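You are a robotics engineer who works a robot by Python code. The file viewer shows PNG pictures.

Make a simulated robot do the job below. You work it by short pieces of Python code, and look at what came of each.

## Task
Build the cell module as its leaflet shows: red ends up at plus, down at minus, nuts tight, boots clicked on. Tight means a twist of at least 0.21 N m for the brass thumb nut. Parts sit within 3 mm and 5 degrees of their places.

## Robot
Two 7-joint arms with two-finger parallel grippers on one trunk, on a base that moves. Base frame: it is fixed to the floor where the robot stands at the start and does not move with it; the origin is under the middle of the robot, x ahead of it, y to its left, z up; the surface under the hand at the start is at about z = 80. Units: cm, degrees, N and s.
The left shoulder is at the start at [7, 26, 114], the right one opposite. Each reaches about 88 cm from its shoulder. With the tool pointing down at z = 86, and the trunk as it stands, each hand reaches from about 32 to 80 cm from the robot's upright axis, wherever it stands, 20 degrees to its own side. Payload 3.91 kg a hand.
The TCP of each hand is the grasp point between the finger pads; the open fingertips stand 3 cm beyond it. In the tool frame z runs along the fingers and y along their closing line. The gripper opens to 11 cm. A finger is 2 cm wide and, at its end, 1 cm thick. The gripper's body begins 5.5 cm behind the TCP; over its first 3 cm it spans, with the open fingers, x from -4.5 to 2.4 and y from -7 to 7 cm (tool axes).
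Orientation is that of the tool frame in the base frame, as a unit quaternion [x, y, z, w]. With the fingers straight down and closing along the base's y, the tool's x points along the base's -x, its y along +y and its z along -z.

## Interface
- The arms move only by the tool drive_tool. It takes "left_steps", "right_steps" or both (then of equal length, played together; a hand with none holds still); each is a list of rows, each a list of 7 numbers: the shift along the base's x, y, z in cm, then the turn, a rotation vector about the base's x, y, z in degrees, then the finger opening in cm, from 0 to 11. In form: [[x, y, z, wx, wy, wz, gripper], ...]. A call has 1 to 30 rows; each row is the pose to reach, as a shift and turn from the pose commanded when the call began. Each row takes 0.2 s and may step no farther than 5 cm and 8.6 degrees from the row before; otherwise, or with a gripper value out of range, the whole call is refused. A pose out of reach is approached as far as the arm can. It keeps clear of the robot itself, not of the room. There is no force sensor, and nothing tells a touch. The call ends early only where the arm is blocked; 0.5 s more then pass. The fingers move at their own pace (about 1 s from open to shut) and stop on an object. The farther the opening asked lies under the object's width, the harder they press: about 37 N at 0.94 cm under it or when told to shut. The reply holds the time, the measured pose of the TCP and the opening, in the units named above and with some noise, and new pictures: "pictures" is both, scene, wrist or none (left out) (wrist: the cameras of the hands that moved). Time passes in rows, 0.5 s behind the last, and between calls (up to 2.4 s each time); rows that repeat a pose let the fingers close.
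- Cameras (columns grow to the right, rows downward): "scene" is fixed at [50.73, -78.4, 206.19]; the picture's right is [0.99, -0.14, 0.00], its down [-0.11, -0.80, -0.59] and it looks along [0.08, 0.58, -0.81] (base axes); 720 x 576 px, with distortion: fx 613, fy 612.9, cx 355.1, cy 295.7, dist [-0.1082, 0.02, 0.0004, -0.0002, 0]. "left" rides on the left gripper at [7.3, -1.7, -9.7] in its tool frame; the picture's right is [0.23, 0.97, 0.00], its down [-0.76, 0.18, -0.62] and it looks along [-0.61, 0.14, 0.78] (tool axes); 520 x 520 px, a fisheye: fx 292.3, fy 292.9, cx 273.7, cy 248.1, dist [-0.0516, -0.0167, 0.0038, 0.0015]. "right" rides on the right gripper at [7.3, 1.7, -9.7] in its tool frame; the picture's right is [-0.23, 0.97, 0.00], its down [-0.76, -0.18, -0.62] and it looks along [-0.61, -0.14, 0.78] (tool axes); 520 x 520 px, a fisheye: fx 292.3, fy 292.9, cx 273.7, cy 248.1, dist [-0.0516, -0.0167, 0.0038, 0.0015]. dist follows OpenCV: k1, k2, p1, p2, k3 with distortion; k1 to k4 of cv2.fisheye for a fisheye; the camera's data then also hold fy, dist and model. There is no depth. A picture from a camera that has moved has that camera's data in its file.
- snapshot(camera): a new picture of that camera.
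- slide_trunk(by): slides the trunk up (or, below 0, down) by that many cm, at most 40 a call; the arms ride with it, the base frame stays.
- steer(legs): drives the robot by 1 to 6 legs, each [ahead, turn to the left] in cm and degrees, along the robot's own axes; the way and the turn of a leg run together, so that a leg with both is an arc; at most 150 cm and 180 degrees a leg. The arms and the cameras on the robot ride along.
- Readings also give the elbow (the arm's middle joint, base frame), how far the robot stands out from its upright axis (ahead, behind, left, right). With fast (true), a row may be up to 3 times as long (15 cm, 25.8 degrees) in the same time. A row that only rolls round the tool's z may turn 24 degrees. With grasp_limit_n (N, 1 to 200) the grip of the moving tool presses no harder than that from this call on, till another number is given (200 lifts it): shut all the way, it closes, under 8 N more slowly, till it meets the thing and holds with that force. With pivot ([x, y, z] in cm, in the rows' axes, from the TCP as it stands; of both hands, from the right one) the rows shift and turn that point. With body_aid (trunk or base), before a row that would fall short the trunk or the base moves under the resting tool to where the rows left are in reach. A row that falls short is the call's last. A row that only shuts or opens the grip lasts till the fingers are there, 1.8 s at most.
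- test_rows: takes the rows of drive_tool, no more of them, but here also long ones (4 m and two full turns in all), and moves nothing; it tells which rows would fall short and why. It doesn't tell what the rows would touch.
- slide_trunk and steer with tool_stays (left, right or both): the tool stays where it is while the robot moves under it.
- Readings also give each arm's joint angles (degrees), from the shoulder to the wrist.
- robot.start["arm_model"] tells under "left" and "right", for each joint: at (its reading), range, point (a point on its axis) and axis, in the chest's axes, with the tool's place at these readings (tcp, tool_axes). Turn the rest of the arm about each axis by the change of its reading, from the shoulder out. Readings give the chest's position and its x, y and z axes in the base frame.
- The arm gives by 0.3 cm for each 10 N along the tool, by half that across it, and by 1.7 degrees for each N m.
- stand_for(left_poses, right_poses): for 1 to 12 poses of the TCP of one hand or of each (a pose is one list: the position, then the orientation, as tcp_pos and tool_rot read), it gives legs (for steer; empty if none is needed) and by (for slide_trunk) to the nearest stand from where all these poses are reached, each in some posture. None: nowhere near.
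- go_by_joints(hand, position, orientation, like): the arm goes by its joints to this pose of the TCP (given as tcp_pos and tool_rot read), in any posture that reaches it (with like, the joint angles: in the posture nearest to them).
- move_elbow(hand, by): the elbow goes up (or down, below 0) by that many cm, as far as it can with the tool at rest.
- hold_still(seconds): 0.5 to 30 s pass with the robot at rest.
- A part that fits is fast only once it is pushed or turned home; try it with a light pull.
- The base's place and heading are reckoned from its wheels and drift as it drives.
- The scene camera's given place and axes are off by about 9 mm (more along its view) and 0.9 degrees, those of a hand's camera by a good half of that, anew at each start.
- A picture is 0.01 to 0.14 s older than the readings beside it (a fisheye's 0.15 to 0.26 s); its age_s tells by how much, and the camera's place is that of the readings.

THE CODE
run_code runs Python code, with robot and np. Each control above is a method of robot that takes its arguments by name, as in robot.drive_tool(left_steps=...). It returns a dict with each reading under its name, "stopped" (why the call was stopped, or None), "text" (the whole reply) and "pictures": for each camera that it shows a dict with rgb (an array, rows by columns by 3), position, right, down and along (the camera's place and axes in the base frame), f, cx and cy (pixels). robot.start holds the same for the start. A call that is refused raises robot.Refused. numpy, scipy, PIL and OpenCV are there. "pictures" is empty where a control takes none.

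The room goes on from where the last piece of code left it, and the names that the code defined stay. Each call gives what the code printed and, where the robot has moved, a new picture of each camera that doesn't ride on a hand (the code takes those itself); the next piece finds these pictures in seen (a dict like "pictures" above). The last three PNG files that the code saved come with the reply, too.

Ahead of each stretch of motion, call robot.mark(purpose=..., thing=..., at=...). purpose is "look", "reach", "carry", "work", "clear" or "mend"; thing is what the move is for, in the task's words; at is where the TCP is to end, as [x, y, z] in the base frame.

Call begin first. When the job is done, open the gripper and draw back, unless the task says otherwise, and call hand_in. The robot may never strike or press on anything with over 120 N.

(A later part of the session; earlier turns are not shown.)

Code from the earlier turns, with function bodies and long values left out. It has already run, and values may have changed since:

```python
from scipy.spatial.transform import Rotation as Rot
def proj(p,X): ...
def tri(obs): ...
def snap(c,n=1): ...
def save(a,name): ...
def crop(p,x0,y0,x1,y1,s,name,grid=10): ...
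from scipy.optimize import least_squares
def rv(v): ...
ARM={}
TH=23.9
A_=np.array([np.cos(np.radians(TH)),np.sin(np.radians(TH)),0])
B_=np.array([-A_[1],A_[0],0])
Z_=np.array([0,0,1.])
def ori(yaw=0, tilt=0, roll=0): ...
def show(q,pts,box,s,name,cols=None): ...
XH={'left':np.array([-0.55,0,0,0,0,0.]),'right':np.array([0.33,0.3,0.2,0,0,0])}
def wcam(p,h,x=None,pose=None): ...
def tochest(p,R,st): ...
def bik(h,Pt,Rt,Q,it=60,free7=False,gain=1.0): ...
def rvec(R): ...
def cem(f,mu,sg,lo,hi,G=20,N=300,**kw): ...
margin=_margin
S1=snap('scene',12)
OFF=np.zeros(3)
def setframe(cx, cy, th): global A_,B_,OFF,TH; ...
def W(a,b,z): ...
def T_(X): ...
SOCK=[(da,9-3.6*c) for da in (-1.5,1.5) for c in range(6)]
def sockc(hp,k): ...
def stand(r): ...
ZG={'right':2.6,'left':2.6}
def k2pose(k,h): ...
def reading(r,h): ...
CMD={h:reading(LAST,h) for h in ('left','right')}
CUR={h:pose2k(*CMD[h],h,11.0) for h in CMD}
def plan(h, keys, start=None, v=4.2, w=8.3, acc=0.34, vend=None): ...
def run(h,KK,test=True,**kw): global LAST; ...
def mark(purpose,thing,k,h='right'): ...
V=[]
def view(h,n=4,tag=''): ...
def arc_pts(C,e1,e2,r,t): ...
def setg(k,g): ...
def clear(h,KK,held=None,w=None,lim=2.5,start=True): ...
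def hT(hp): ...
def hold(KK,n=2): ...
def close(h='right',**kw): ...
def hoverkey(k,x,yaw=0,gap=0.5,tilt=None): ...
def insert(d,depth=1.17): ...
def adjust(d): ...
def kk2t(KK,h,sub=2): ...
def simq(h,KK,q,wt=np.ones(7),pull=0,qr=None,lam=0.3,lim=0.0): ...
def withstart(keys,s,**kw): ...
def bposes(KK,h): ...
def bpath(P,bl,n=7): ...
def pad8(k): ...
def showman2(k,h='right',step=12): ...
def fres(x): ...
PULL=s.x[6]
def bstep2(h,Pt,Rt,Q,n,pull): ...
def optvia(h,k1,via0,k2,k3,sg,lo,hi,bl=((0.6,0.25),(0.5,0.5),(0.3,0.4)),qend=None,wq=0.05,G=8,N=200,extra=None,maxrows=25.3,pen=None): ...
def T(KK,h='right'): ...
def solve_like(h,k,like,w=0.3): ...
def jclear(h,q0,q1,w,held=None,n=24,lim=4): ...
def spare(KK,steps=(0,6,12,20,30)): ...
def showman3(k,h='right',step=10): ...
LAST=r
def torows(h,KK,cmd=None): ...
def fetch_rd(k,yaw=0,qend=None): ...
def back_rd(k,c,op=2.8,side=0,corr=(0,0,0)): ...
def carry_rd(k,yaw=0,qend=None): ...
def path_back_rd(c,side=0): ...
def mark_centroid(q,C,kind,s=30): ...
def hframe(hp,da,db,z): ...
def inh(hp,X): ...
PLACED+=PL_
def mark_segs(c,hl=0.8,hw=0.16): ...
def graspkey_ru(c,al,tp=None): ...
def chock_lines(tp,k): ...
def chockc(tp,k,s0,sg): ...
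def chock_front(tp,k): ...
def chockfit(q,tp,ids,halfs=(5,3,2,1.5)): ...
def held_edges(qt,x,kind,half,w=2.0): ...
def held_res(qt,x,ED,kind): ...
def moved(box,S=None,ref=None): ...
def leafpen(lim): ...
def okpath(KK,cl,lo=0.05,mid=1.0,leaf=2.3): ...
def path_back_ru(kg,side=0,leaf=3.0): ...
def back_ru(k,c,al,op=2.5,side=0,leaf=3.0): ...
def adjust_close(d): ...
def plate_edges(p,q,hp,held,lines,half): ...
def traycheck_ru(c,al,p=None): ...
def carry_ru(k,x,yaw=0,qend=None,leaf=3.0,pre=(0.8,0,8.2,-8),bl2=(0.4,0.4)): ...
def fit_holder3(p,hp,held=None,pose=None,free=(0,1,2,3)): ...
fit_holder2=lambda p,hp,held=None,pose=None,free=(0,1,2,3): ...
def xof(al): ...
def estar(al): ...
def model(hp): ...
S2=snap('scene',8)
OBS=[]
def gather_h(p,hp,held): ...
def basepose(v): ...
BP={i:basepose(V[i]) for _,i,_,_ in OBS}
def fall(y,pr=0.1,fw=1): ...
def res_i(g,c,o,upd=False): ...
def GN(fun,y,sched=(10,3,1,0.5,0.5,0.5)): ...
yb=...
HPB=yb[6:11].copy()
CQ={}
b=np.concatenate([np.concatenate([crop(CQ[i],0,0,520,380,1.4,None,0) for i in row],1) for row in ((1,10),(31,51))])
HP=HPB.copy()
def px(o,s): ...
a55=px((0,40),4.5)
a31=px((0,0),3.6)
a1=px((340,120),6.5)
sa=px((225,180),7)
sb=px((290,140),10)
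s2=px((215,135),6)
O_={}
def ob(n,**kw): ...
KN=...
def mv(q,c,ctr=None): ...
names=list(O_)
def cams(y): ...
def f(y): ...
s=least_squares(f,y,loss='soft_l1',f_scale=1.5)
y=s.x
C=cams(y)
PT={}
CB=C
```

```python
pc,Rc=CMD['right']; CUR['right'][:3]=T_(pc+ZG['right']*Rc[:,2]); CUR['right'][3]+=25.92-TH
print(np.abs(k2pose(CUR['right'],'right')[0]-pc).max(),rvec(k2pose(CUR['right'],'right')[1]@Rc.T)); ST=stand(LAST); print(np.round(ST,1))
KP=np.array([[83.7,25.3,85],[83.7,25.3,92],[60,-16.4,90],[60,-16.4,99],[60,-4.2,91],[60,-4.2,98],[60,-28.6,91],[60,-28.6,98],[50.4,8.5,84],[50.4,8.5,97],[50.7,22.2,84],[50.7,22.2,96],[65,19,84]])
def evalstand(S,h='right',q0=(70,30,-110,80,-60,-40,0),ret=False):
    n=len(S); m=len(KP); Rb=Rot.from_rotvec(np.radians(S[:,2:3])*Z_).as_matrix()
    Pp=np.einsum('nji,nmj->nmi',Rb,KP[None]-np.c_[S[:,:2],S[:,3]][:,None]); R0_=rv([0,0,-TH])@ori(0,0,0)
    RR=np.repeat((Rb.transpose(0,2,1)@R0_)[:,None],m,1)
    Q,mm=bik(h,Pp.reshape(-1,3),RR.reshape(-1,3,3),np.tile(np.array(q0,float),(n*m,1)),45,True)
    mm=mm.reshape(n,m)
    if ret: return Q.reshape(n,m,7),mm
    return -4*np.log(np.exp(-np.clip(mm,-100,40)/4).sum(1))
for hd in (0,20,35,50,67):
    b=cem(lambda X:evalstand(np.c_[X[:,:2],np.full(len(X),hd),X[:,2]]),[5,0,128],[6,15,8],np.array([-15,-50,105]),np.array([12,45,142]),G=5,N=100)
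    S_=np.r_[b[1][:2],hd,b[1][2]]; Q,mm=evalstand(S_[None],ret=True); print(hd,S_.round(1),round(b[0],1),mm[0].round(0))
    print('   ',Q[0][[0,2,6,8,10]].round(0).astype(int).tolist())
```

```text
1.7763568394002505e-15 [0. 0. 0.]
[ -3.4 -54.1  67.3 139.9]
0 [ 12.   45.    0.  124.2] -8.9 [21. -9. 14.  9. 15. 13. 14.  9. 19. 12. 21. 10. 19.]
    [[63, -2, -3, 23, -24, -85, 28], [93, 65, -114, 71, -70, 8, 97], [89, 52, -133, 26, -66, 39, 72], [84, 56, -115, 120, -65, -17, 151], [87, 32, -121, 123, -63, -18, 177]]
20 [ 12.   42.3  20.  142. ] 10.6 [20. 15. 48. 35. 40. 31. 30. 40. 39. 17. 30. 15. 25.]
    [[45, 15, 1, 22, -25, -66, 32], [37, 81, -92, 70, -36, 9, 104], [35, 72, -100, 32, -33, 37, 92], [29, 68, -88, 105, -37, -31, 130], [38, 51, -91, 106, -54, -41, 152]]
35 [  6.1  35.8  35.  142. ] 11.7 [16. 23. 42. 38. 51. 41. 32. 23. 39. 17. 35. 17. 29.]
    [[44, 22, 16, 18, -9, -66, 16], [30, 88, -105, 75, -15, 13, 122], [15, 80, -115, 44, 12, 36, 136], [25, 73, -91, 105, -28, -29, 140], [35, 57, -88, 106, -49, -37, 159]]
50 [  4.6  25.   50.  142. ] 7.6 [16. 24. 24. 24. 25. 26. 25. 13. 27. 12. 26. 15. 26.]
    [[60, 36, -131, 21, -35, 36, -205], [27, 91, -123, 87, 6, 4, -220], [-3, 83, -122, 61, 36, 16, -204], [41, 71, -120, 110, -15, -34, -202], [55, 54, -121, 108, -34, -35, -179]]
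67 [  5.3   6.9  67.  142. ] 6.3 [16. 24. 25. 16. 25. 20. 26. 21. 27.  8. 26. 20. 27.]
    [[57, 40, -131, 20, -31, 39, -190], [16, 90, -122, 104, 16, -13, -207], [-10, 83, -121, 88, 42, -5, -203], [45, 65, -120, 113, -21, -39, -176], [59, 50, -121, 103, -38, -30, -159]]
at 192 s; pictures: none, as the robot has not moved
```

```python
print(ARM['left']['q0'],ARM['right']['q0'],ARM['left']['rng'].T); print(ARM['right']['pt'].round(1),ARM['right']['ax'].round(2),ARM['right']['tcp'].round(1))
for h,b0s in (('left',-15),('right',30)):
  for z in (114,124,134):
    b=cem(lambda X:evalstand(np.c_[X,np.full(len(X),z)],h,ARM[h]['q0']),[8,b0s,0 if h=='left' else 20],[5,12,18],np.array([-15,-60,-45]),np.array([14,45,70]),G=5,N=100)
    S_=np.r_[b[1],z]; Q,mm=evalstand(S_[None],h,ARM[h]['q0'],ret=True); print(h,S_.round(1),round(b[0],1),mm[0].round(0))
    print('   ',Q[0][[0,2,6,8,10]].round(0).astype(int).tolist())
```

```text
[ 128.52   26.37 -120.11   83.71  -83.65   34.86  140.09] [ 137.06   13.08 -131.42   70.46  -83.65   51.37  132.85] [[ -66.  -23. -147.    2.  -84. -115. -172.]
 [ 170.  147.  147.  144.   84.  115.  172.]]
[[  7.  -18.8   0. ]
 [  7.  -26.    0. ]
 [ 14.5 -28.6   8.1]
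 [ 33.9 -32.3  26. ]
 [ 53.5 -19.5  26.8]
 [ 57.6 -24.   22. ]
 [ 57.6 -24.   16.5]] [[ 0.   -1.    0.  ]
 [ 0.73  0.   -0.68]
 [ 0.66 -0.23  0.71]
 [-0.45  0.64  0.62]
 [ 0.42 -0.46  0.78]
 [ 0.73  0.68  0.  ]
 [ 0.    0.   -1.  ]] [ 57.6 -24.    3. ]
left [  6.2  -5.5 -19.9 114. ] -3.0 [13.  7. 23. 23. 22. 22.  9.  8.  7.  3.  6.  1. 17.]
    [[95, 33, -134, 32, -69, 37, 114], [111, 6, -121, 91, -61, 20, 194], [108, -14, -123, 61, -64, 33, 187], [107, 41, -126, 137, -64, -8, 200], [113, 70, -129, 138, -72, -8, 174]]
left [  4.4  -2.3 -25.9 124. ] 0.0 [14. 17. 23. 23. 23. 22. 11. 12. 17.  5. 16.  3. 25.]
    [[82, 35, -133, 25, -59, 38, 119], [97, 9, -122, 84, -61, 11, 191], [94, -12, -125, 49, -64, 26, 182], [89, 44, -123, 127, -62, -21, 193], [87, 71, -122, 128, -62, -22, 168]]
left [  0.4   6.6 -45.  134. ] 5.8 [15. 23. 27. 23. 26. 22. 13. 20. 27. 12. 27.  9. 27.]
    [[65, 48, -132, 21, -39, 43, 137], [84, 23, -120, 72, -57, 5, 187], [80, -4, -134, 25, -58, 33, 179], [70, 55, -120, 114, -50, -27, 187], [62, 76, -120, 117, -39, -29, 164]]
right [ -0.   36.6  37.5 114. ] -2.4 [14.  8. 18. 19. 17. 19. 18. 18.  8.  6.  5.  0. 11.]
    [[96, 39, -133, 33, -70, 35, 126], [42, 114, -71, 82, -66, 21, 104], [27, 105, -73, 44, -66, 41, 78], [65, 102, -79, 134, -76, -6, 160], [114, 73, -130, 139, -74, -8, 190]]
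right [ -0.8  35.7  39.4 124. ] 0.8 [ 7. 13. 16. 18. 13. 15. 20. 17. 20.  8. 17.  5. 24.]
    [[81, 35, -140, 21, -54, 46, 135], [79, 108, -104, 75, -68, 9, 98], [79, 97, -121, 34, -64, 35, 74], [88, 97, -123, 124, -60, -18, 151], [87, 72, -122, 127, -62, -21, 179]]
right [  6.7  45.   25.3 134. ] 4.5 [11. 22. 24. 12. 25. 13. 19. 20. 26. 15. 26.  9. 27.]
    [[72, 25, -136, 21, -46, 38, 134], [74, 89, -123, 66, -43, 18, 100], [43, 77, -128, 25, -10, 55, 114], [63, 81, -121, 112, -36, -22, 136], [67, 62, -120, 118, -47, -31, 162]]
at 192 s; pictures: none, as the robot has not moved
```

```python
X_,e=tri([(CB['S'],(298,126.5)),(CB[55],a55(240,467))]); print('panel leaflet corner',T_(X_).round(1),e)
X_,e=tri([(CB['S'],(241.5,67)),(CB[55],a55(50,557))]); print('panel leaflet corner2',T_(X_).round(1),e)
def simstand(S,seq,q0,h='right',verbose=False,rel=1):
    # seq: keys; the first rel keys are given in the present stand, the rest in the new one
    n=len(S); Rb=Rot.from_rotvec(np.radians(TH+S[:,2:3])*Z_).as_matrix(); O=S[:,0:1]*A_+S[:,1:2]*B_+S[:,3:4]*Z_+OFF
    Ps=[]
    for j,k in enumerate(seq):
        p,R=k2pose(pad8(k),h)
        if j<rel: p,R=tochest(p,R,ST); Ps.append((np.tile(p,(n,1)),np.tile(R,(n,1,1))))
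        else: Ps.append((np.einsum('nji,nj->ni',Rb,p-O),Rb.transpose(0,2,1)@R))
    Q=np.tile(np.array(q0,float),(n,1)); M=[]; out=[]
    for (p0,R0_),(p1,R1_) in zip(Ps[:-1],Ps[1:]):
        w=Rot.from_matrix(R1_@R0_.transpose(0,2,1)).as_rotvec(); c=np.maximum(np.linalg.norm(p1-p0,axis=1)/4.2,np.degrees(np.linalg.norm(w,axis=1))/8.3); m=max(2,int(np.median(c)/1.5)); ms=[]
        for s in np.arange(1,m+1)/m:
            Q,e=bstep2(h,p0+(p1-p0)*s,Rot.from_rotvec(w*s).as_matrix()@R0_,Q,3,2*PULL*c/m); ms.append(margin(h,Q).min(1)-20*np.maximum(e-0.3,0))
        M.append(np.min(ms,0)); out.append(Q[0].copy())
    M=np.array(M)
    if verbose:
        for k,q,m in zip(seq[rel:],out[rel-1:],M[rel-1:,0]): print('  ',k[:4],q.round(0).astype(int).tolist(),round(m))
    return -3*np.log(np.exp(-np.clip(M[rel-1:],-100,30)/3).sum(0))
ZG_=ZG['right']
K=lambda a,b,z,yaw:(a,b,z,yaw,0,-180,0,0)
seq=[tuple(CUR['right']),(57,-12,95,18,55,-180,0,0),(57,-14,102,10,15,-180,0,0),K(83.7,25.3,88,0),K(83.7,25.3,82.3,0),K(78,20,92,20),K(60,-16.4,93,90),K(60,-16.4,87.5,90),K(58,0,95,80),K(57.6,11,81.3,77),K(58,0,94,90),K(60,-20,89,90),K(58,0,95,80),K(58.3,22.8,81.3,56),K(58,0,94,90),K(60,-12.8,89,90),K(58,0,95,90),K(50.7,22.2,81.3,100),K(58,0,94,90),K(60,-7.5,89,90),K(64,8,81.3,90),K(60,0,95,90),K(60,-25.4,89,90),K(70,5,95,45),K(83.7,16.8,82,0),K(75,10,93,30),K(60,-16.4,93,90),K(56,0,95,90),K(50.4,8.5,81.3,90),K(54,4,92,90),K(60,-4.2,93,90),K(50.7,14.2,81.3,90),K(55,0,93,90),K(60,-28.6,93,90)]
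q0=LAST['right_joint angles']
for hd in (30,45,58,67):
    b=cem(lambda X:simstand(np.c_[X,np.full(len(X),hd),np.full(len(X),140)],seq,q0,rel=3),[4,5+(67-hd)*0.9],[5,10],np.array([-15,-30]),np.array([13,45]),G=4,N=60); print(hd,b)
    if hd in (45,67): simstand(np.r_[b[1],hd,140][None],seq,q0,verbose=True,rel=3)
```

```text
panel leaflet corner [82.9 53.7 80.1] [array([-1.1,  0.1]), array([ 0.9 , -1.06])]
panel leaflet corner2 [81.7 93.1 80.7] [array([ 0.49, -0.15]), array([-0.24,  0.45])]
30 (np.float64(-86.78800085636395), array([11.69236196, 31.8372453 ]))
45 (np.float64(-95.67449101117894), array([ 8.42475557, 27.30892121]))
   (83.7, 25.3, 88, 0) [67, 50, -99, 55, -60, 3, -38] 10
   (83.7, 25.3, 82.3, 0) [62, 43, -103, 41, -53, 9, -41] 28
   (78, 20, 92, 20) [75, 65, -108, 84, -58, -3, -46] 26
   (60, -16.4, 93, 90) [73, 114, -130, 101, -34, -2, -152] 17
   (60, -16.4, 87.5, 90) [82, 106, -150, 94, -23, -1, -150] -3
   (58, 0, 95, 80) [77, 104, -124, 125, -47, -22, -114] 13
   (57.6, 11, 81.3, 77) [70, 63, -148, 109, -16, -27, -91] -1
   (58, 0, 94, 90) [81, 103, -129, 123, -46, -22, -125] -17
   (60, -20, 89, 90) [83, 111, -146, 90, -27, 3, -156] 1
   (58, 0, 95, 80) [80, 105, -126, 125, -49, -22, -114] 11
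   (58.3, 22.8, 81.3, 56) [70, 51, -135, 106, -32, -26, -55] 3
   (58, 0, 94, 90) [125, 122, -142, 124, -82, -26, -128] -170
   (60, -12.8, 89, 90) [120, 131, -135, 96, -70, -21, -166] 6
   (58, 0, 95, 90) [125, 122, -140, 123, -84, -26, -127] 0
   (50.7, 22.2, 81.3, 100) [184, 134, -217, 112, -81, -51, -111] -70
   (58, 0, 94, 90) [65, 101, -118, 124, -40, -22, -124] -62
   (60, -7.5, 89, 90) [65, 100, -132, 107, -24, -12, -137] 15
   (64, 8, 81.3, 90) [66, 71, -136, 99, -22, -16, -114] 11
   (60, 0, 95, 90) [88, 105, -129, 121, -53, -20, -125] 8
   (60, -25.4, 89, 90) [90, 115, -148, 79, -32, 9, -166] -1
   (70, 5, 95, 45) [109, 90, -145, 106, -55, -9, -77] 2
   (83.7, 16.8, 82, 0) [69, 50, -133, 54, -32, 18, -26] -7
   (75, 10, 93, 30) [109, 69, -164, 96, -33, 1, -51] -17
   (60, -16.4, 93, 90) [140, 75, -248, 102, 18, 0, -129] -101
   (56, 0, 95, 90) [137, 70, -224, 128, -2, -23, -120] -92
   (50.4, 8.5, 81.3, 90) [153, 118, -204, 116, -48, -44, -128] -82
   (54, 4, 92, 90) [128, 90, -192, 129, -32, -32, -116] -98
   (60, -4.2, 93, 90) [107, 58, -221, 116, 27, -14, -115] -91
   (50.7, 14.2, 81.3, 90) [72, 46, -164, 117, -3, -40, -90] -54
   (55, 0, 93, 90) [111, 63, -213, 127, 16, -26, -119] -73
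   (60, -28.6, 93, 90) [116, 84, -243, 77, 39, 13, -121] -96
58 (np.float64(-85.13484903148662), array([6.43944909, 0.33067447]))
67 (np.float64(-83.39080288602759), array([13.        , -0.38282096]))
   (83.7, 25.3, 88, 0) [64, 51, -92, 54, -62, -1, -19] 8
   (83.7, 25.3, 82.3, 0) [59, 44, -96, 41, -56, 5, -23] 25
   (78, 20, 92, 20) [68, 64, -97, 87, -63, -8, -22] 21
   (60, -16.4, 93, 90) [64, 108, -145, 131, -12, -33, -121] 2
   (60, -16.4, 87.5, 90) [85, 88, -186, 123, 13, -33, -118] -41
   (58, 0, 95, 80) [97, 43, -199, 141, 19, -43, -71] -82
   (57.6, 11, 81.3, 77) [80, 21, -182, 113, 6, -31, -34] -43
   (58, 0, 94, 90) [92, 38, -202, 139, 29, -43, -82] -55
   (60, -20, 89, 90) [75, 80, -195, 122, 35, -30, -121] -55
   (58, 0, 95, 80) [96, 41, -201, 141, 24, -43, -72] -55
   (58.3, 22.8, 81.3, 56) [85, 10, -181, 100, 2, -14, 1] -50
   (58, 0, 94, 90) [90, 33, -207, 139, 38, -43, -84] -60
   (60, -12.8, 89, 90) [75, 60, -200, 127, 42, -37, -108] -57
   (58, 0, 95, 90) [94, 37, -205, 141, 31, -43, -84] -58
   (50.7, 22.2, 81.3, 100) [84, -4, -185, 106, 5, -22, -30] -51
   (58, 0, 94, 90) [90, 33, -206, 139, 37, -43, -84] -59
   (60, -7.5, 89, 90) [79, 49, -201, 129, 39, -40, -96] -57
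   (64, 8, 81.3, 90) [81, 28, -189, 108, 15, -25, -56] -49
   (60, 0, 95, 90) [97, 38, -207, 138, 29, -39, -83] -60
   (60, -25.4, 89, 90) [79, 91, -198, 117, 32, -23, -127] -60
   (70, 5, 95, 45) [106, 34, -210, 122, 21, -17, -24] -67
   (83.7, 16.8, 82, 0) [82, 41, -176, 68, 1, 16, 27] -54
   (75, 10, 93, 30) [105, 33, -205, 108, 16, -5, -2] -58
   (60, -16.4, 93, 90) [83, 67, -213, 131, 49, -33, -120] -69
   (56, 0, 95, 90) [89, 33, -205, 143, 40, -47, -88] -61
   (50.4, 8.5, 81.3, 90) [73, -3, -197, 119, 22, -45, -31] -57
   (54, 4, 92, 90) [82, 13, -207, 139, 45, -48, -68] -60
   (60, -4.2, 93, 90) [85, 38, -212, 136, 48, -39, -94] -65
   (50.7, 14.2, 81.3, 90) [79, -3, -191, 115, 13, -36, -25] -56
   (55, 0, 93, 90) [83, 30, -203, 141, 42, -49, -86] -56
   (60, -28.6, 93, 90) [80, 85, -216, 118, 50, -20, -129] -69
at 192 s; pictures: none, as the robot has not moved
```

```python
def virt(keys,S,h='right',pre=()):
    p0,R0_=CMD[h]; rows=[]; prev=np.zeros(3); Rn=rv([0,0,ST[2]-S[2]]); P=[k2pose(pad8(k),h) for k in pre]
    for k in keys:
        p,R=k2pose(pad8(k),h); P.append((Rn@(p-W(S[0],S[1],S[3]))+W(ST[0],ST[1],ST[3]),Rn@R))
    for p,R in P:
        w=rvec(R@R0_.T); n=np.linalg.norm(w)
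        if n>1e-6: w=min([w*(1+360*j/n) for j in (-1,0,1)],key=lambda v:np.linalg.norm(v-prev))
        prev=w; rows.append([float(x) for x in list(p-p0)+list(w)+[3]])
    try: return robot.test_rows(**{h+'_steps':rows})['text']
    except robot.Refused as e: return 'REF '+str(e)
pre=seq[1:3]; parts=[seq[3:17],seq[3:4]+seq[16:27],seq[3:4]+seq[26:]]
for S_ in ((5,25,50,140),(6,35,35,140),(9,12,58,140),(5,7,67,140),(8,20,50,140),(8,28,42,140)):
    print(S_)
    for pt_ in parts: print('    ',virt(pt_,S_,pre=pre)[:330])
```

```text
(5, 25, 50, 140)
     every row is in reach
     every row is in reach
     every row is in reach
(6, 35, 35, 140)
     every row is in reach
     every row is in reach
     every row is in reach
(9, 12, 58, 140)
     every row is in reach
     every row is in reach
     every row is in reach
(5, 7, 67, 140)
     every row is in reach
     every row is in reach
     every row is in reach
(8, 20, 50, 140)
     every row is in reach
     every row is in reach
     every row is in reach
(8, 28, 42, 140)
     every row is in reach
     every row is in reach
     every row is in reach
at 192 s; pictures: scene
```

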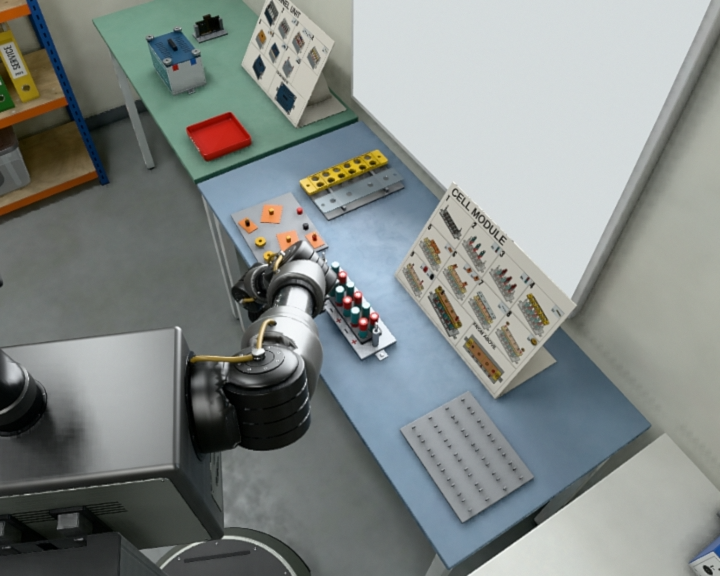

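```python
def legs_to(S0,S1):
    def end(x):
        p=np.array(S0[:2],float); hd=S0[2]
        for L,t in ((x[0],x[1]),(x[2],S1[2]-S0[2]-x[1])):
            c=L*np.sinc(t/360); p=p+c*np.array([np.cos(np.radians(hd+t/2)),np.sin(np.radians(hd+t/2))]); hd+=t
        return p
    s=least_squares(lambda x:np.r_[end(x)-S1[:2],0.01*(x[0]/x[2]-0.75)],[35,30,40]); x=s.x
    return [[round(x[0],1),round(x[1],1)],[round(x[2],1),round(S1[2]-S0[2]-x[1],1)]]
TGT=np.array([7,21,50.]); LEGS=legs_to(ST,TGT); LEGS=[[float(a),float(b)] for a,b in LEGS]; print(LEGS)
for da in (-3,3):
    for db in (-3,3): print([virt(pt_,(7+da,21+db,50,140),pre=pre)[:60] for pt_ in parts])
k0=setg(CUR['right'],2.45); kend=(56.5,-15,102,17,20,-180,7.5,0); mark('clear','cell',kend); run('right',k0[None],test=False); PLACED.append(1)
KK=plan('right',[list(k0+[-0.6,-0.2,5.5,0,0,0,0,0])+[(0.5,0.4)],kend]); print(len(KK),clear('right',KK,w=2.45,lim=3))
run('right',KK)
```

```text
[[33.6, 39.4], [44.8, -56.7]]
['every row is in reach', 'every row is in reach', 'every row is in reach']
['every row is in reach', 'every row is in reach', 'every row is in reach']
['every row is in reach', 'every row is in reach', 'every row is in reach']
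['every row is in reach', 'every row is in reach', 'every row is in reach']
t=192.6 n=1 err [-0.11 -0.08  0.19] [ 0.14  0.09 -0.13] grip 2.49 q [  63.   13. -127.   53.  -60.  -66.   21.] trunk 139.94 
9 {('finger', 'cells'): (0.12, 0.0)}
t=195.0 n=9 err [-0.04 -0.18  0.  ] [0.16 0.39 0.2 ] grip 7.85 q [  90.   41. -110.   89.  -73.  -20.    9.] trunk 139.69
at 195 s; pictures: scene
```

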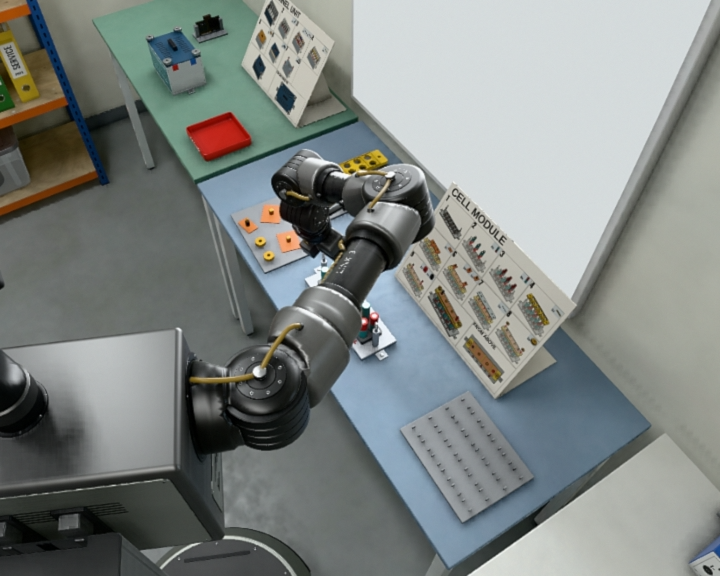

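```python
p=view('right',8,'above'); q=wcam(p,'right',pose=basepose(p)); CQ[len(V)-1]=q; QA=q
ang=np.arange(24)*np.pi/12
P=[proj(q,arc_pts(hframe(HP,*SOCK[k],5.8),A_,B_,1.05,ang)) for k in range(12)]+[proj(q,arc_pts(hframe(HP,0,b,90.13-82.48),A_,B_,0.3,ang[::3])) for b in (12.22,-12.22)]
crop(q,0,0,520,400,2.4,'a.png',20); show(q,P,(100,60,420,260),4.2,'b.png')
```

```text
at 195 s; pictures: a.png, b.png
```

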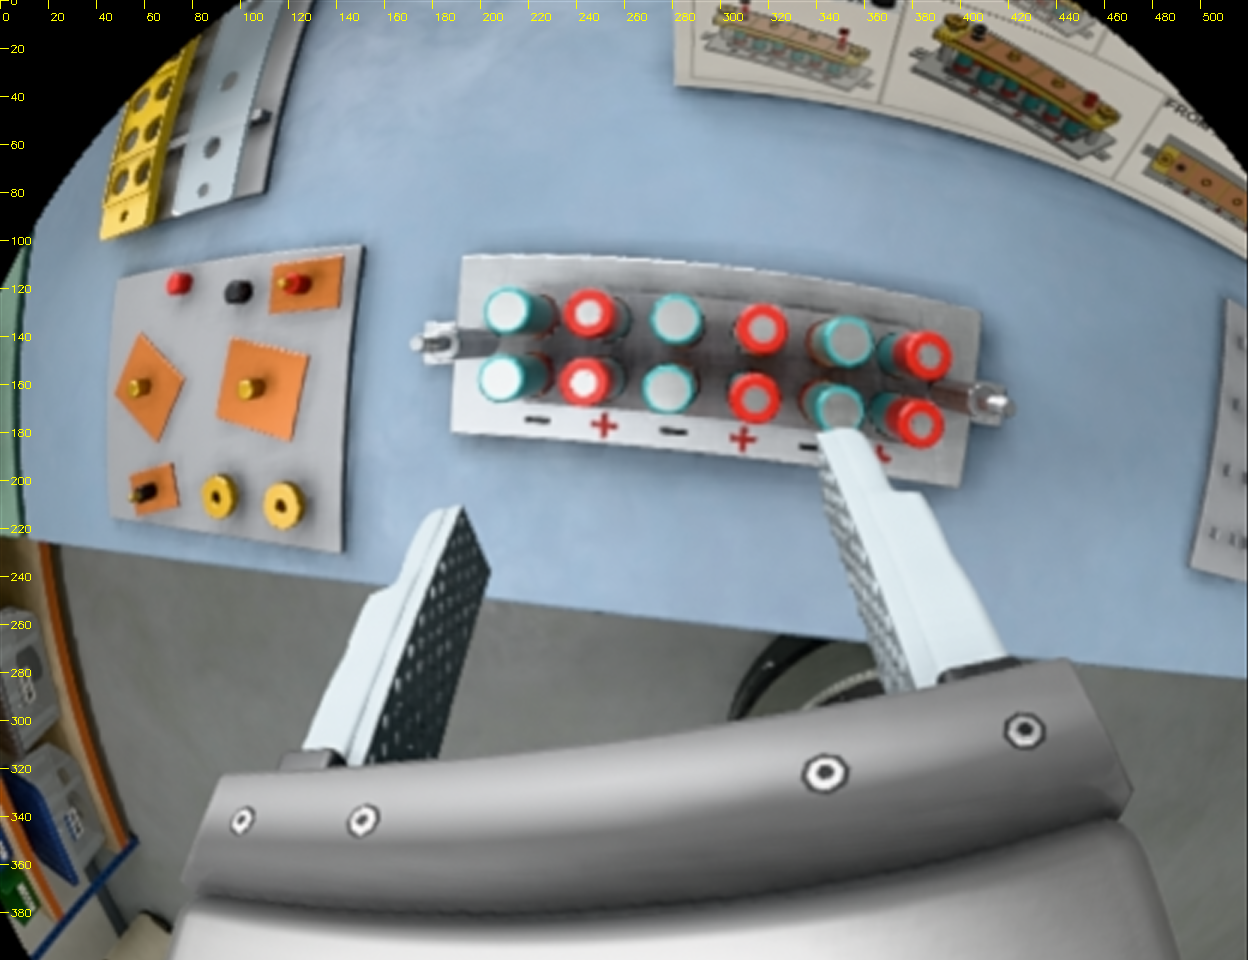

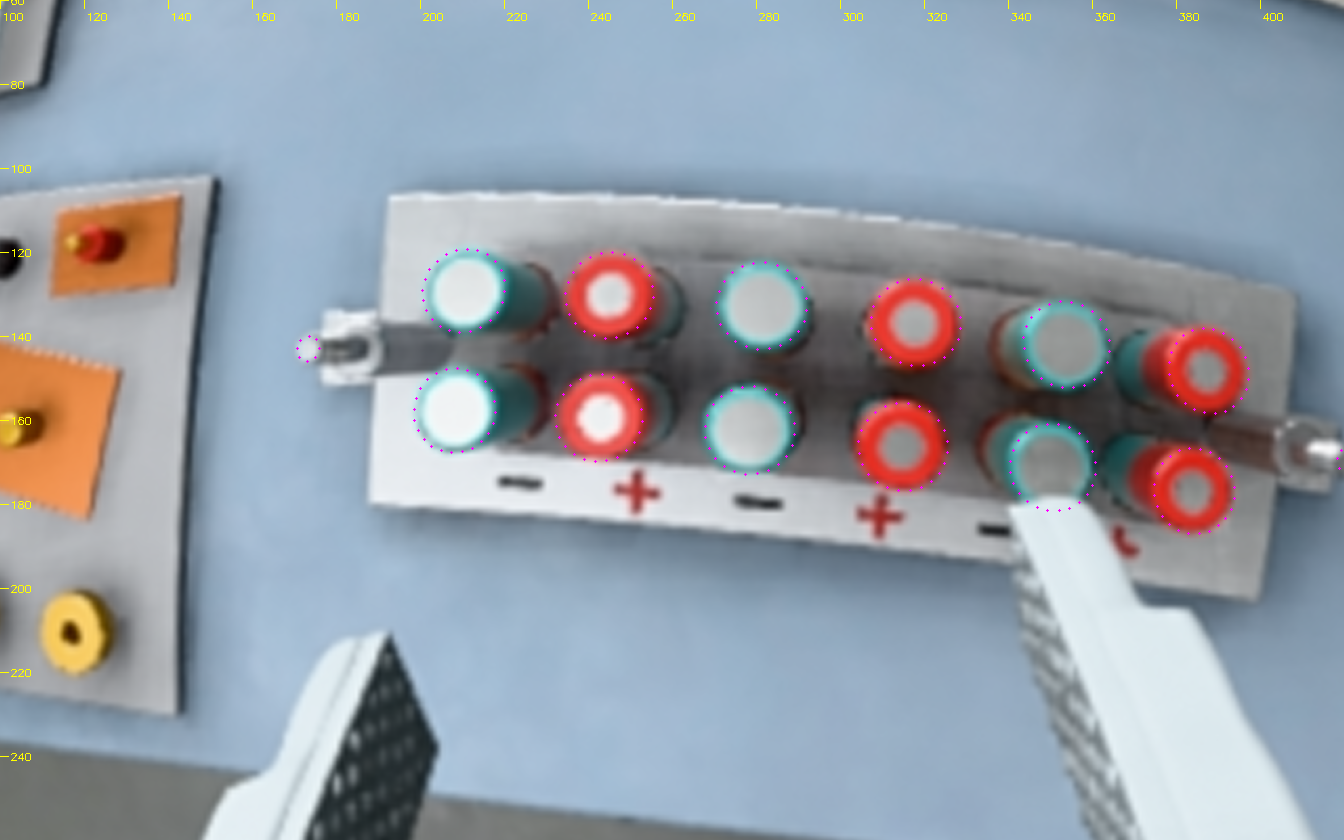

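```python
ST0=stand(LAST); CMDrel=tochest(*CMD['right'],ST0); LEGS=[[float(a),float(b)] for a,b in legs_to(ST0,TGT)]; print(LEGS)
mark('reach','top holder',K(83.7,25.3,82.3,0))
r=robot.steer(legs=LEGS); LAST=r; print(r['text'])
```

```text
[[33.7, 39.6], [44.9, -56.9]]
time_s: 200.3
left_tcp_pos: [-17.26, 85.21, 134.7]
left_tool_rot: [-0.615, 0.788, 0.001, -0.001]
left_grip_width: 11.02
left_joint angles: [128.6, 26.3, -119.8, 83.4, -84.3, 35.0, 139.7]
left_elbow: [-34.27, 67.26, 160.22]
right_tcp_pos: [48.6, 70.51, 104.84]
right_tool_rot: [0.961, 0.217, 0.168, -0.039]
right_grip_width: 7.52
right_joint angles: [89.5, 40.6, -109.6, 88.9, -73.1, -19.7, 9.5]
right_elbow: [52.22, 48.01, 138.58]
trunk travel left (down, up): [-90.7, 3.3]
robot x, y, heading: [-3.88, 23.26, 75.9]
stands out: [63.3, 28.4, 48.5, 56.5]
chest position: [-3.74, 23.54, 139.66]
chest axes: [[0.2413, 0.9704, -0.0012], [-0.9704, 0.2413, 0.0009], [0.0011, 0.0009, 1.0]]
at 200 s; pictures: scene
```

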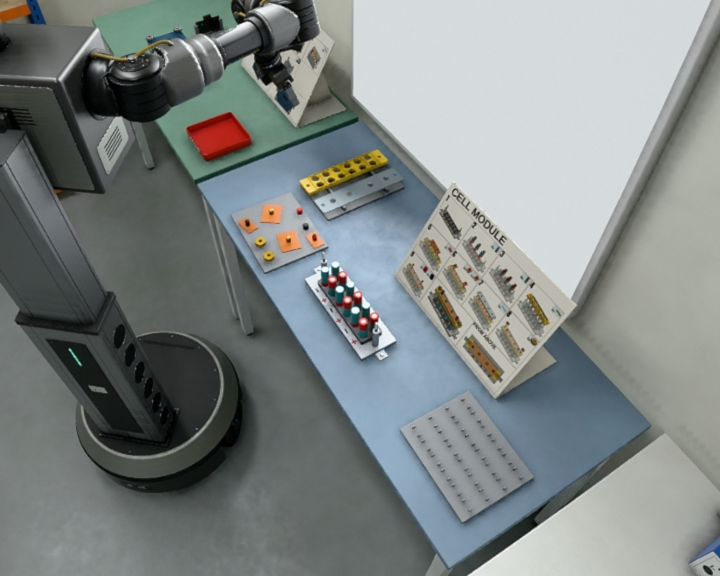

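```python
Rz=rv([0,0,-17.25]); pr_,Rr_=reading(LAST,'right'); Rnew=Rz@CMD['right'][1]; ST1=stand(LAST)
pm=W(ST1[0],ST1[1],ST0[3])+Rz@(CMD['right'][0]-W(ST0[0],ST0[1],ST0[3])); print((pm-pr_).round(2),rvec(Rr_@Rnew.T).round(2))
pn=0.5*(pm+pr_); pn[2]=CMD['right'][0][2]
CMD['right']=(pn,Rnew); CUR['right'][:3]=T_(pn+ZG['right']*Rnew[:,2]); CUR['right'][3]-=17.25; print(CUR['right'].round(2),np.round(ST1,1))
CMD['left']=reading(LAST,'left')
p=view('right',8,'stand2'); q=wcam(p,'right',pose=p['cmd']); S3=snap('scene',8)
show(q,[proj(q,np.array([W(*v) for v in PT.values()]))],(0,0,520,340),2.8,'a.png')
```

```text
[-0.1   0.35 -0.16] [ 0.04  0.18 -0.25]
[  75.07   42.66  102.     -0.25   20.   -180.      7.5     0.  ] [  6.4  23.2  50.1 139.7]
at 200 s; pictures: a.png
```

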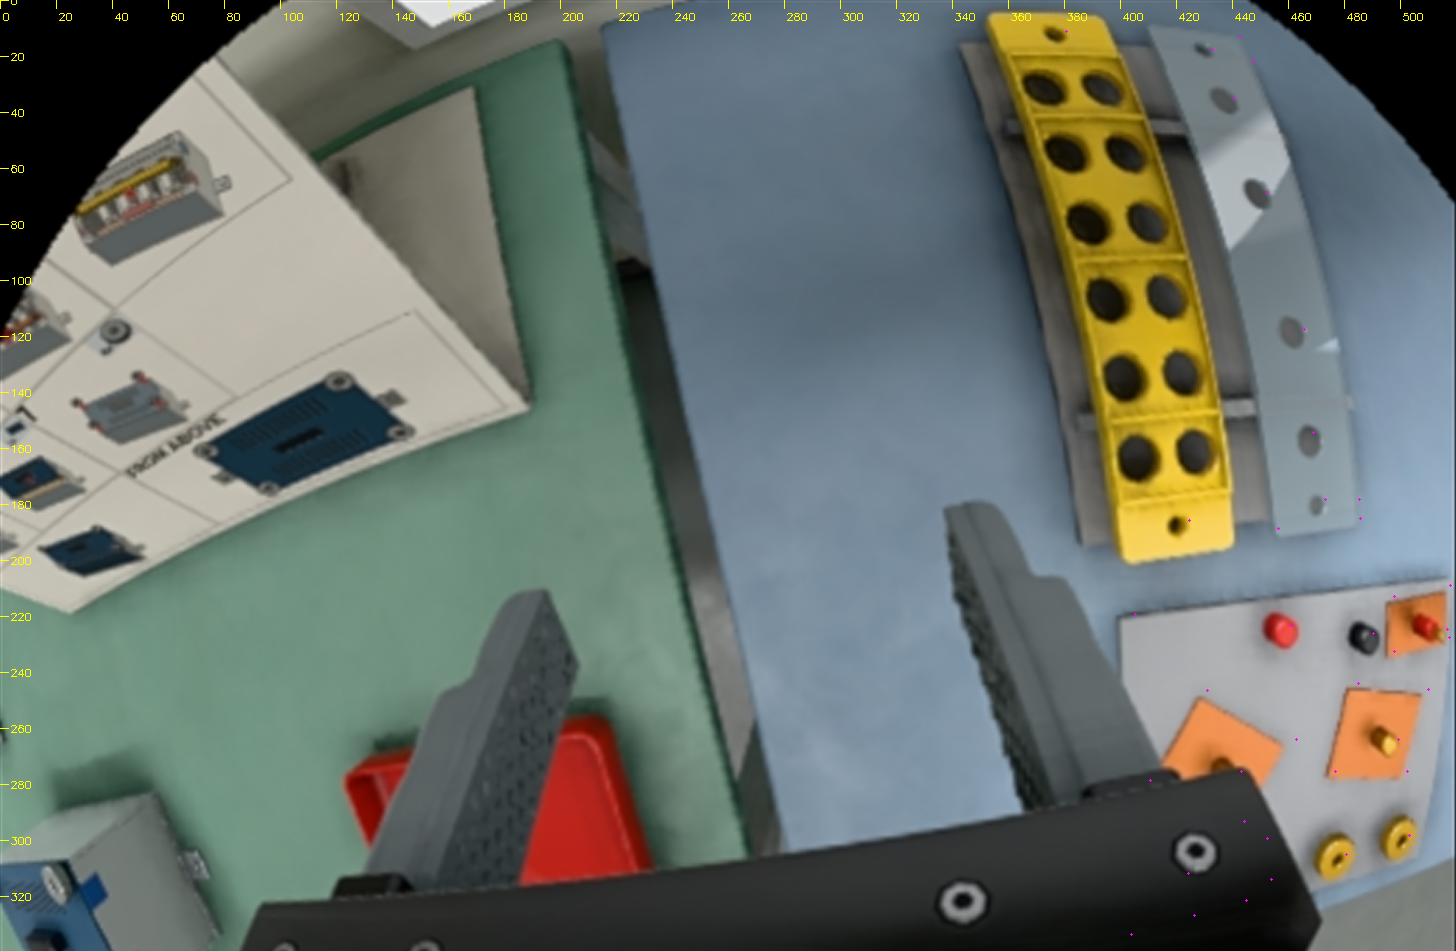

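```python
a_=px((0,0),2.8)
OB2={n:a_(*v) for n,v in dict(Y_n=(1177,524),Y_f=(1055,34),C0=(1317,505),C1=(1309,440),C2=(1291,332),C3=(1257,194),C4=(1224,100),C5=(1204,49),C_nl=(1277,537),mat_fl=(1117,617),bootR=(1284,632),bootK=(1368,638),R_nl=(1386,657),R_fl=(1385,603),R_fr=(1444,592),A_fl=(1347,688),A_fr=(1421,694),A_nr=(1400,777),A_nl=(1326,777),A_knob=(1388,745),B_f=(1199,697),B_r=(1283,745),nut1=(1337,860),nut2=(1402,839)).items()}
HPold=HP.copy(); FR_old=(TH,A_.copy(),B_.copy(),OFF.copy())
def Wf(x,P): 
    P=np.asarray(P,float); c,s=np.cos(np.radians(x[2])),np.sin(np.radians(x[2])); da=P[...,0]-60; db=P[...,1]+16.4
    return np.stack([x[0]+c*da-s*db,x[1]+s*da+c*db,P[...,2]+x[3]],-1)
s=least_squares(lambda x:np.r_[(proj(q,Wf(x,np.array([PT[n] for n in OB2])))-np.array(list(OB2.values()))).ravel(),x[3]/0.1],np.r_[HP[:3],0],loss='soft_l1',f_scale=0.5)
print(s.x.round(2),HP.round(2),s.fun.round(1))
crop(q,335,0,495,110,9,'a.png',10); crop(q,360,100,520,210,9,'b.png',10)
FX=s.x
```

```text
[61.22 11.93 25.9   0.01] [61.74 11.42 25.97 82.48  1.09] [ 0.1  0.7 -0.1 -0.2 -0.4 -0.2 -2.  -1.3  1.5  0.4  0.4  0.1  0.4  0.1 -0.2  0.6 -3.5 -1.2  2.   1.3 -1.2 -0.5 -1.3  0.2  0.2 -0.1  0.4 -0.8 -0.1 -0.6  0.7  0.4 -0.1  0.  -0.2  0.   0.2 -0.   0.7
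 -0.  -1.3 -0.4  1.   0.1  0.1  0.2 -0.4  0.7  0.1]
at 200 s; pictures: a.png, b.png
```

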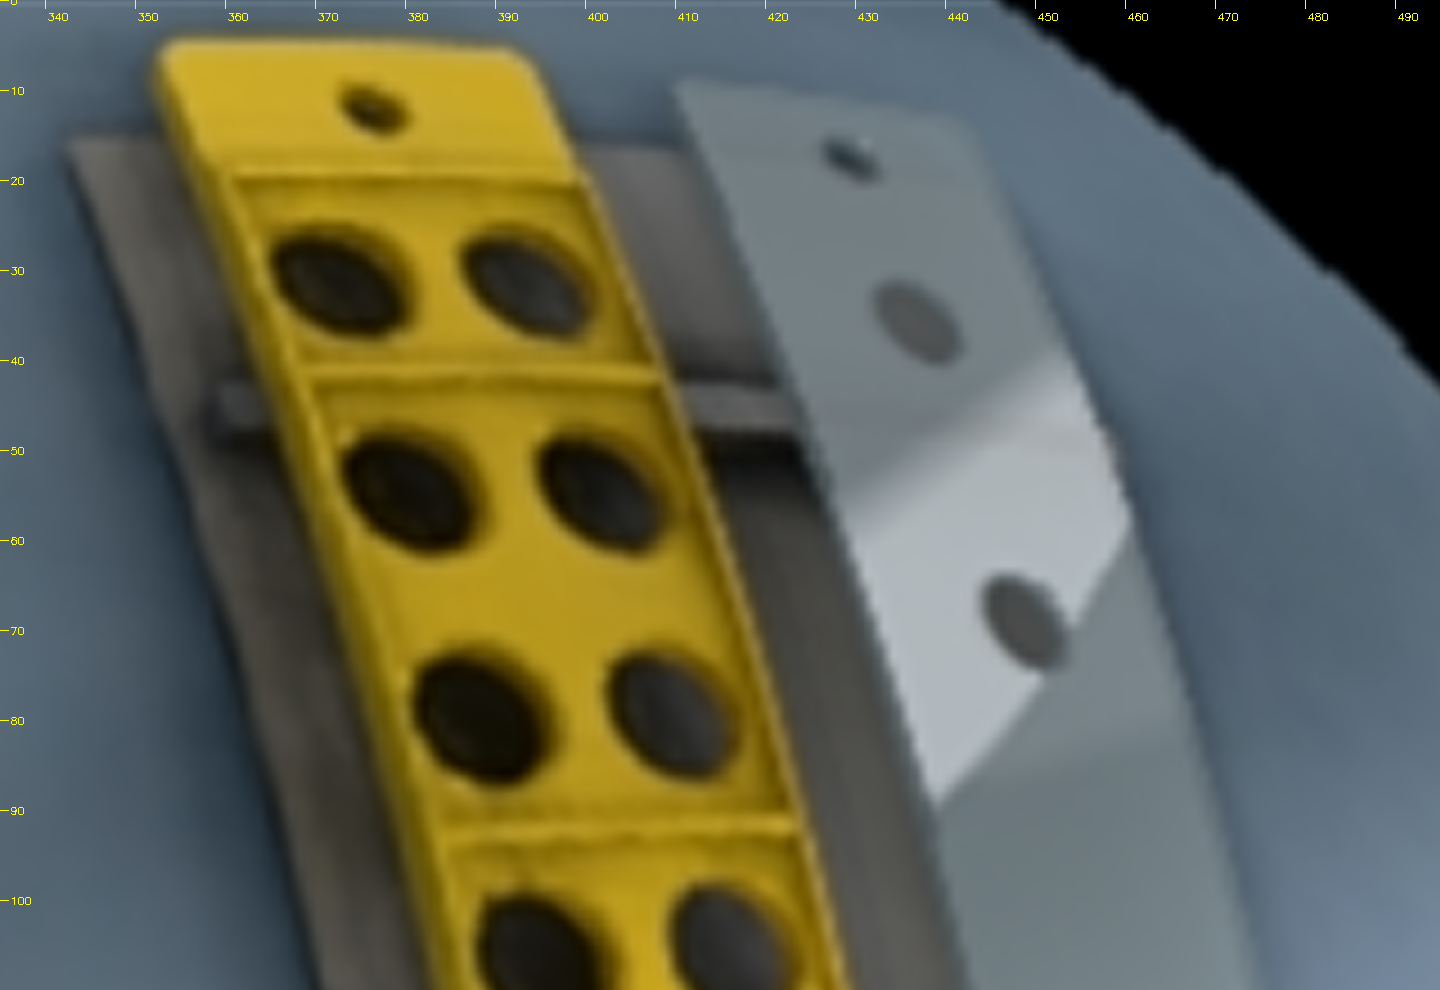

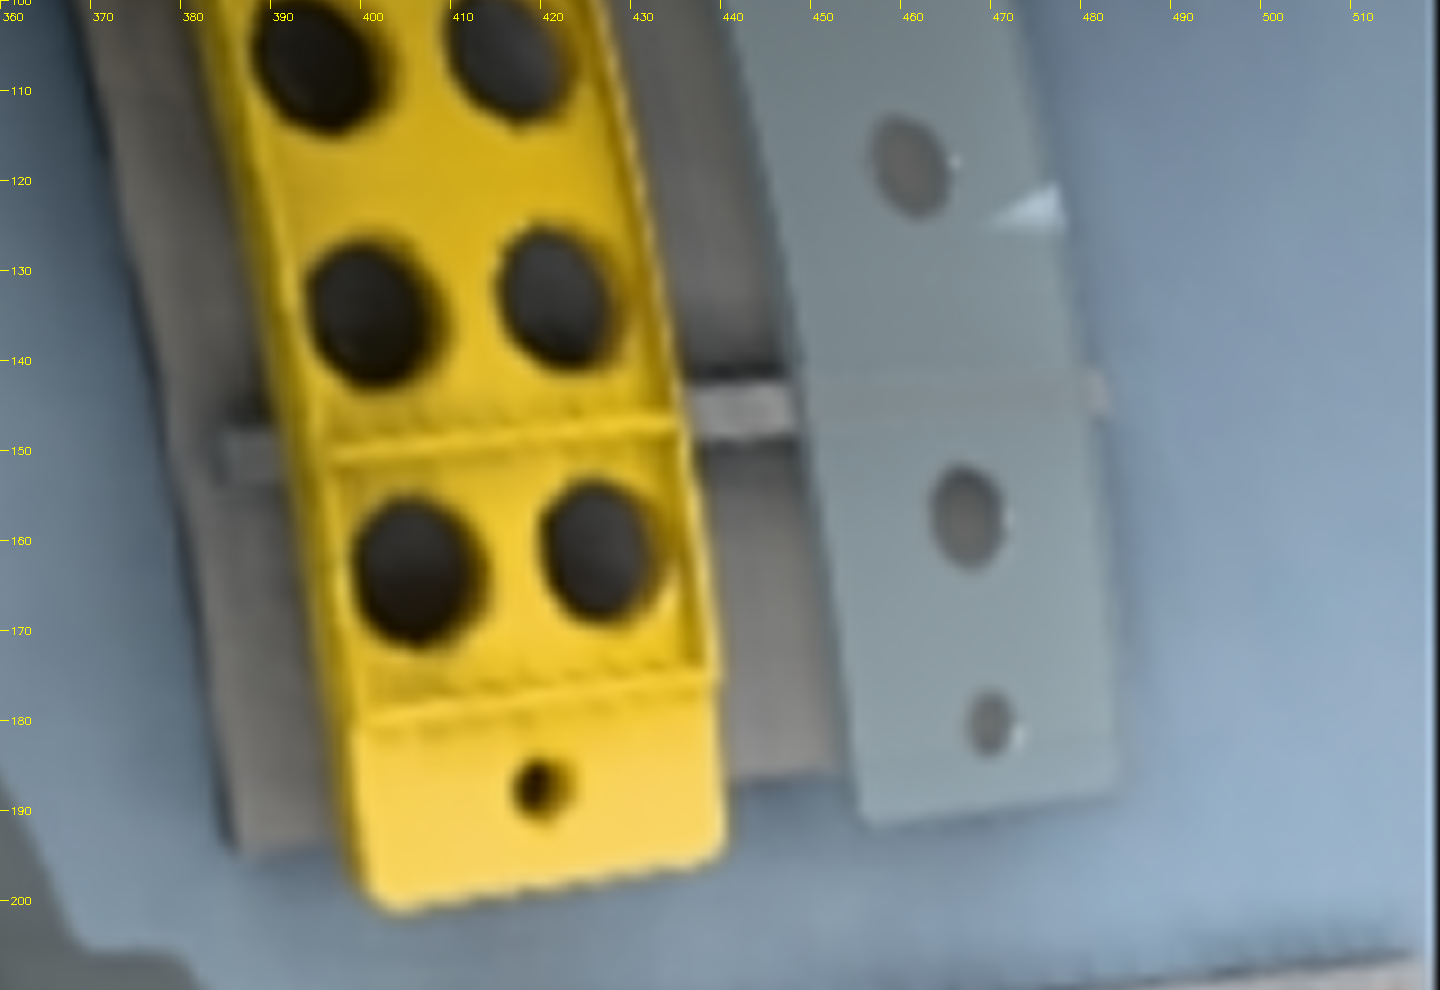

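```python
def reframe(x):
    global HP,ST
    setframe(*x[:3]); HP=np.r_[x[:3],82.48,1.09]; pc,Rc=CMD['right']; Rl=rv([0,0,-TH])@Rc
    CUR['right'][:3]=T_(pc+ZG['right']*Rc[:,2]); 
    s=least_squares(lambda y:rvec(k2pose(np.r_[CUR['right'][:3],y,CUR['right'][4:]],'right')[1]@Rc.T),[CUR['right'][3]]); CUR['right'][3]=s.x[0]; ST=stand(LAST)
ZG['right']=3.0; reframe(FX); print(CUR['right'].round(2),np.round(ST,1))
Yc=0.5*(PT['Y_n']+PT['Y_f']); Yyaw=np.degrees(np.arctan2(*(PT['Y_f']-PT['Y_n'])[[1,0]])); print(Yc,Yyaw)
kh=(Yc[0],Yc[1],85.5,Yyaw,0,-180,7.5,0)
KK=hold(plan('right',[(Yc[0],Yc[1]+0.5,93,Yyaw,0,-180,7.5,0,(0.7,0.7)),kh]),2); print(len(KK),T(KK)); run('right',KK)
p=view('right',8,'Ypre'); q=wcam(p,'right',pose=p['cmd']); crop(q,100,0,460,320,3.6,'a.png',20)
```

```text
[  75.3    41.99  101.86   -0.17   20.   -180.      7.5     0.  ] [  6.6  22.4  50.1 139.7]
[83.67130165 25.32625192 83.0467995 ] -0.24461635434943782
11 every row is in reach
t=202.6 n=11 err [-0.25 -0.27  0.36] [ 0.22 -0.05 -0.36] grip 7.52 q [  69.   48. -112.   48.  -51.   13.  -31.] trunk 139.69
at 203 s; pictures: scene, a.png
```

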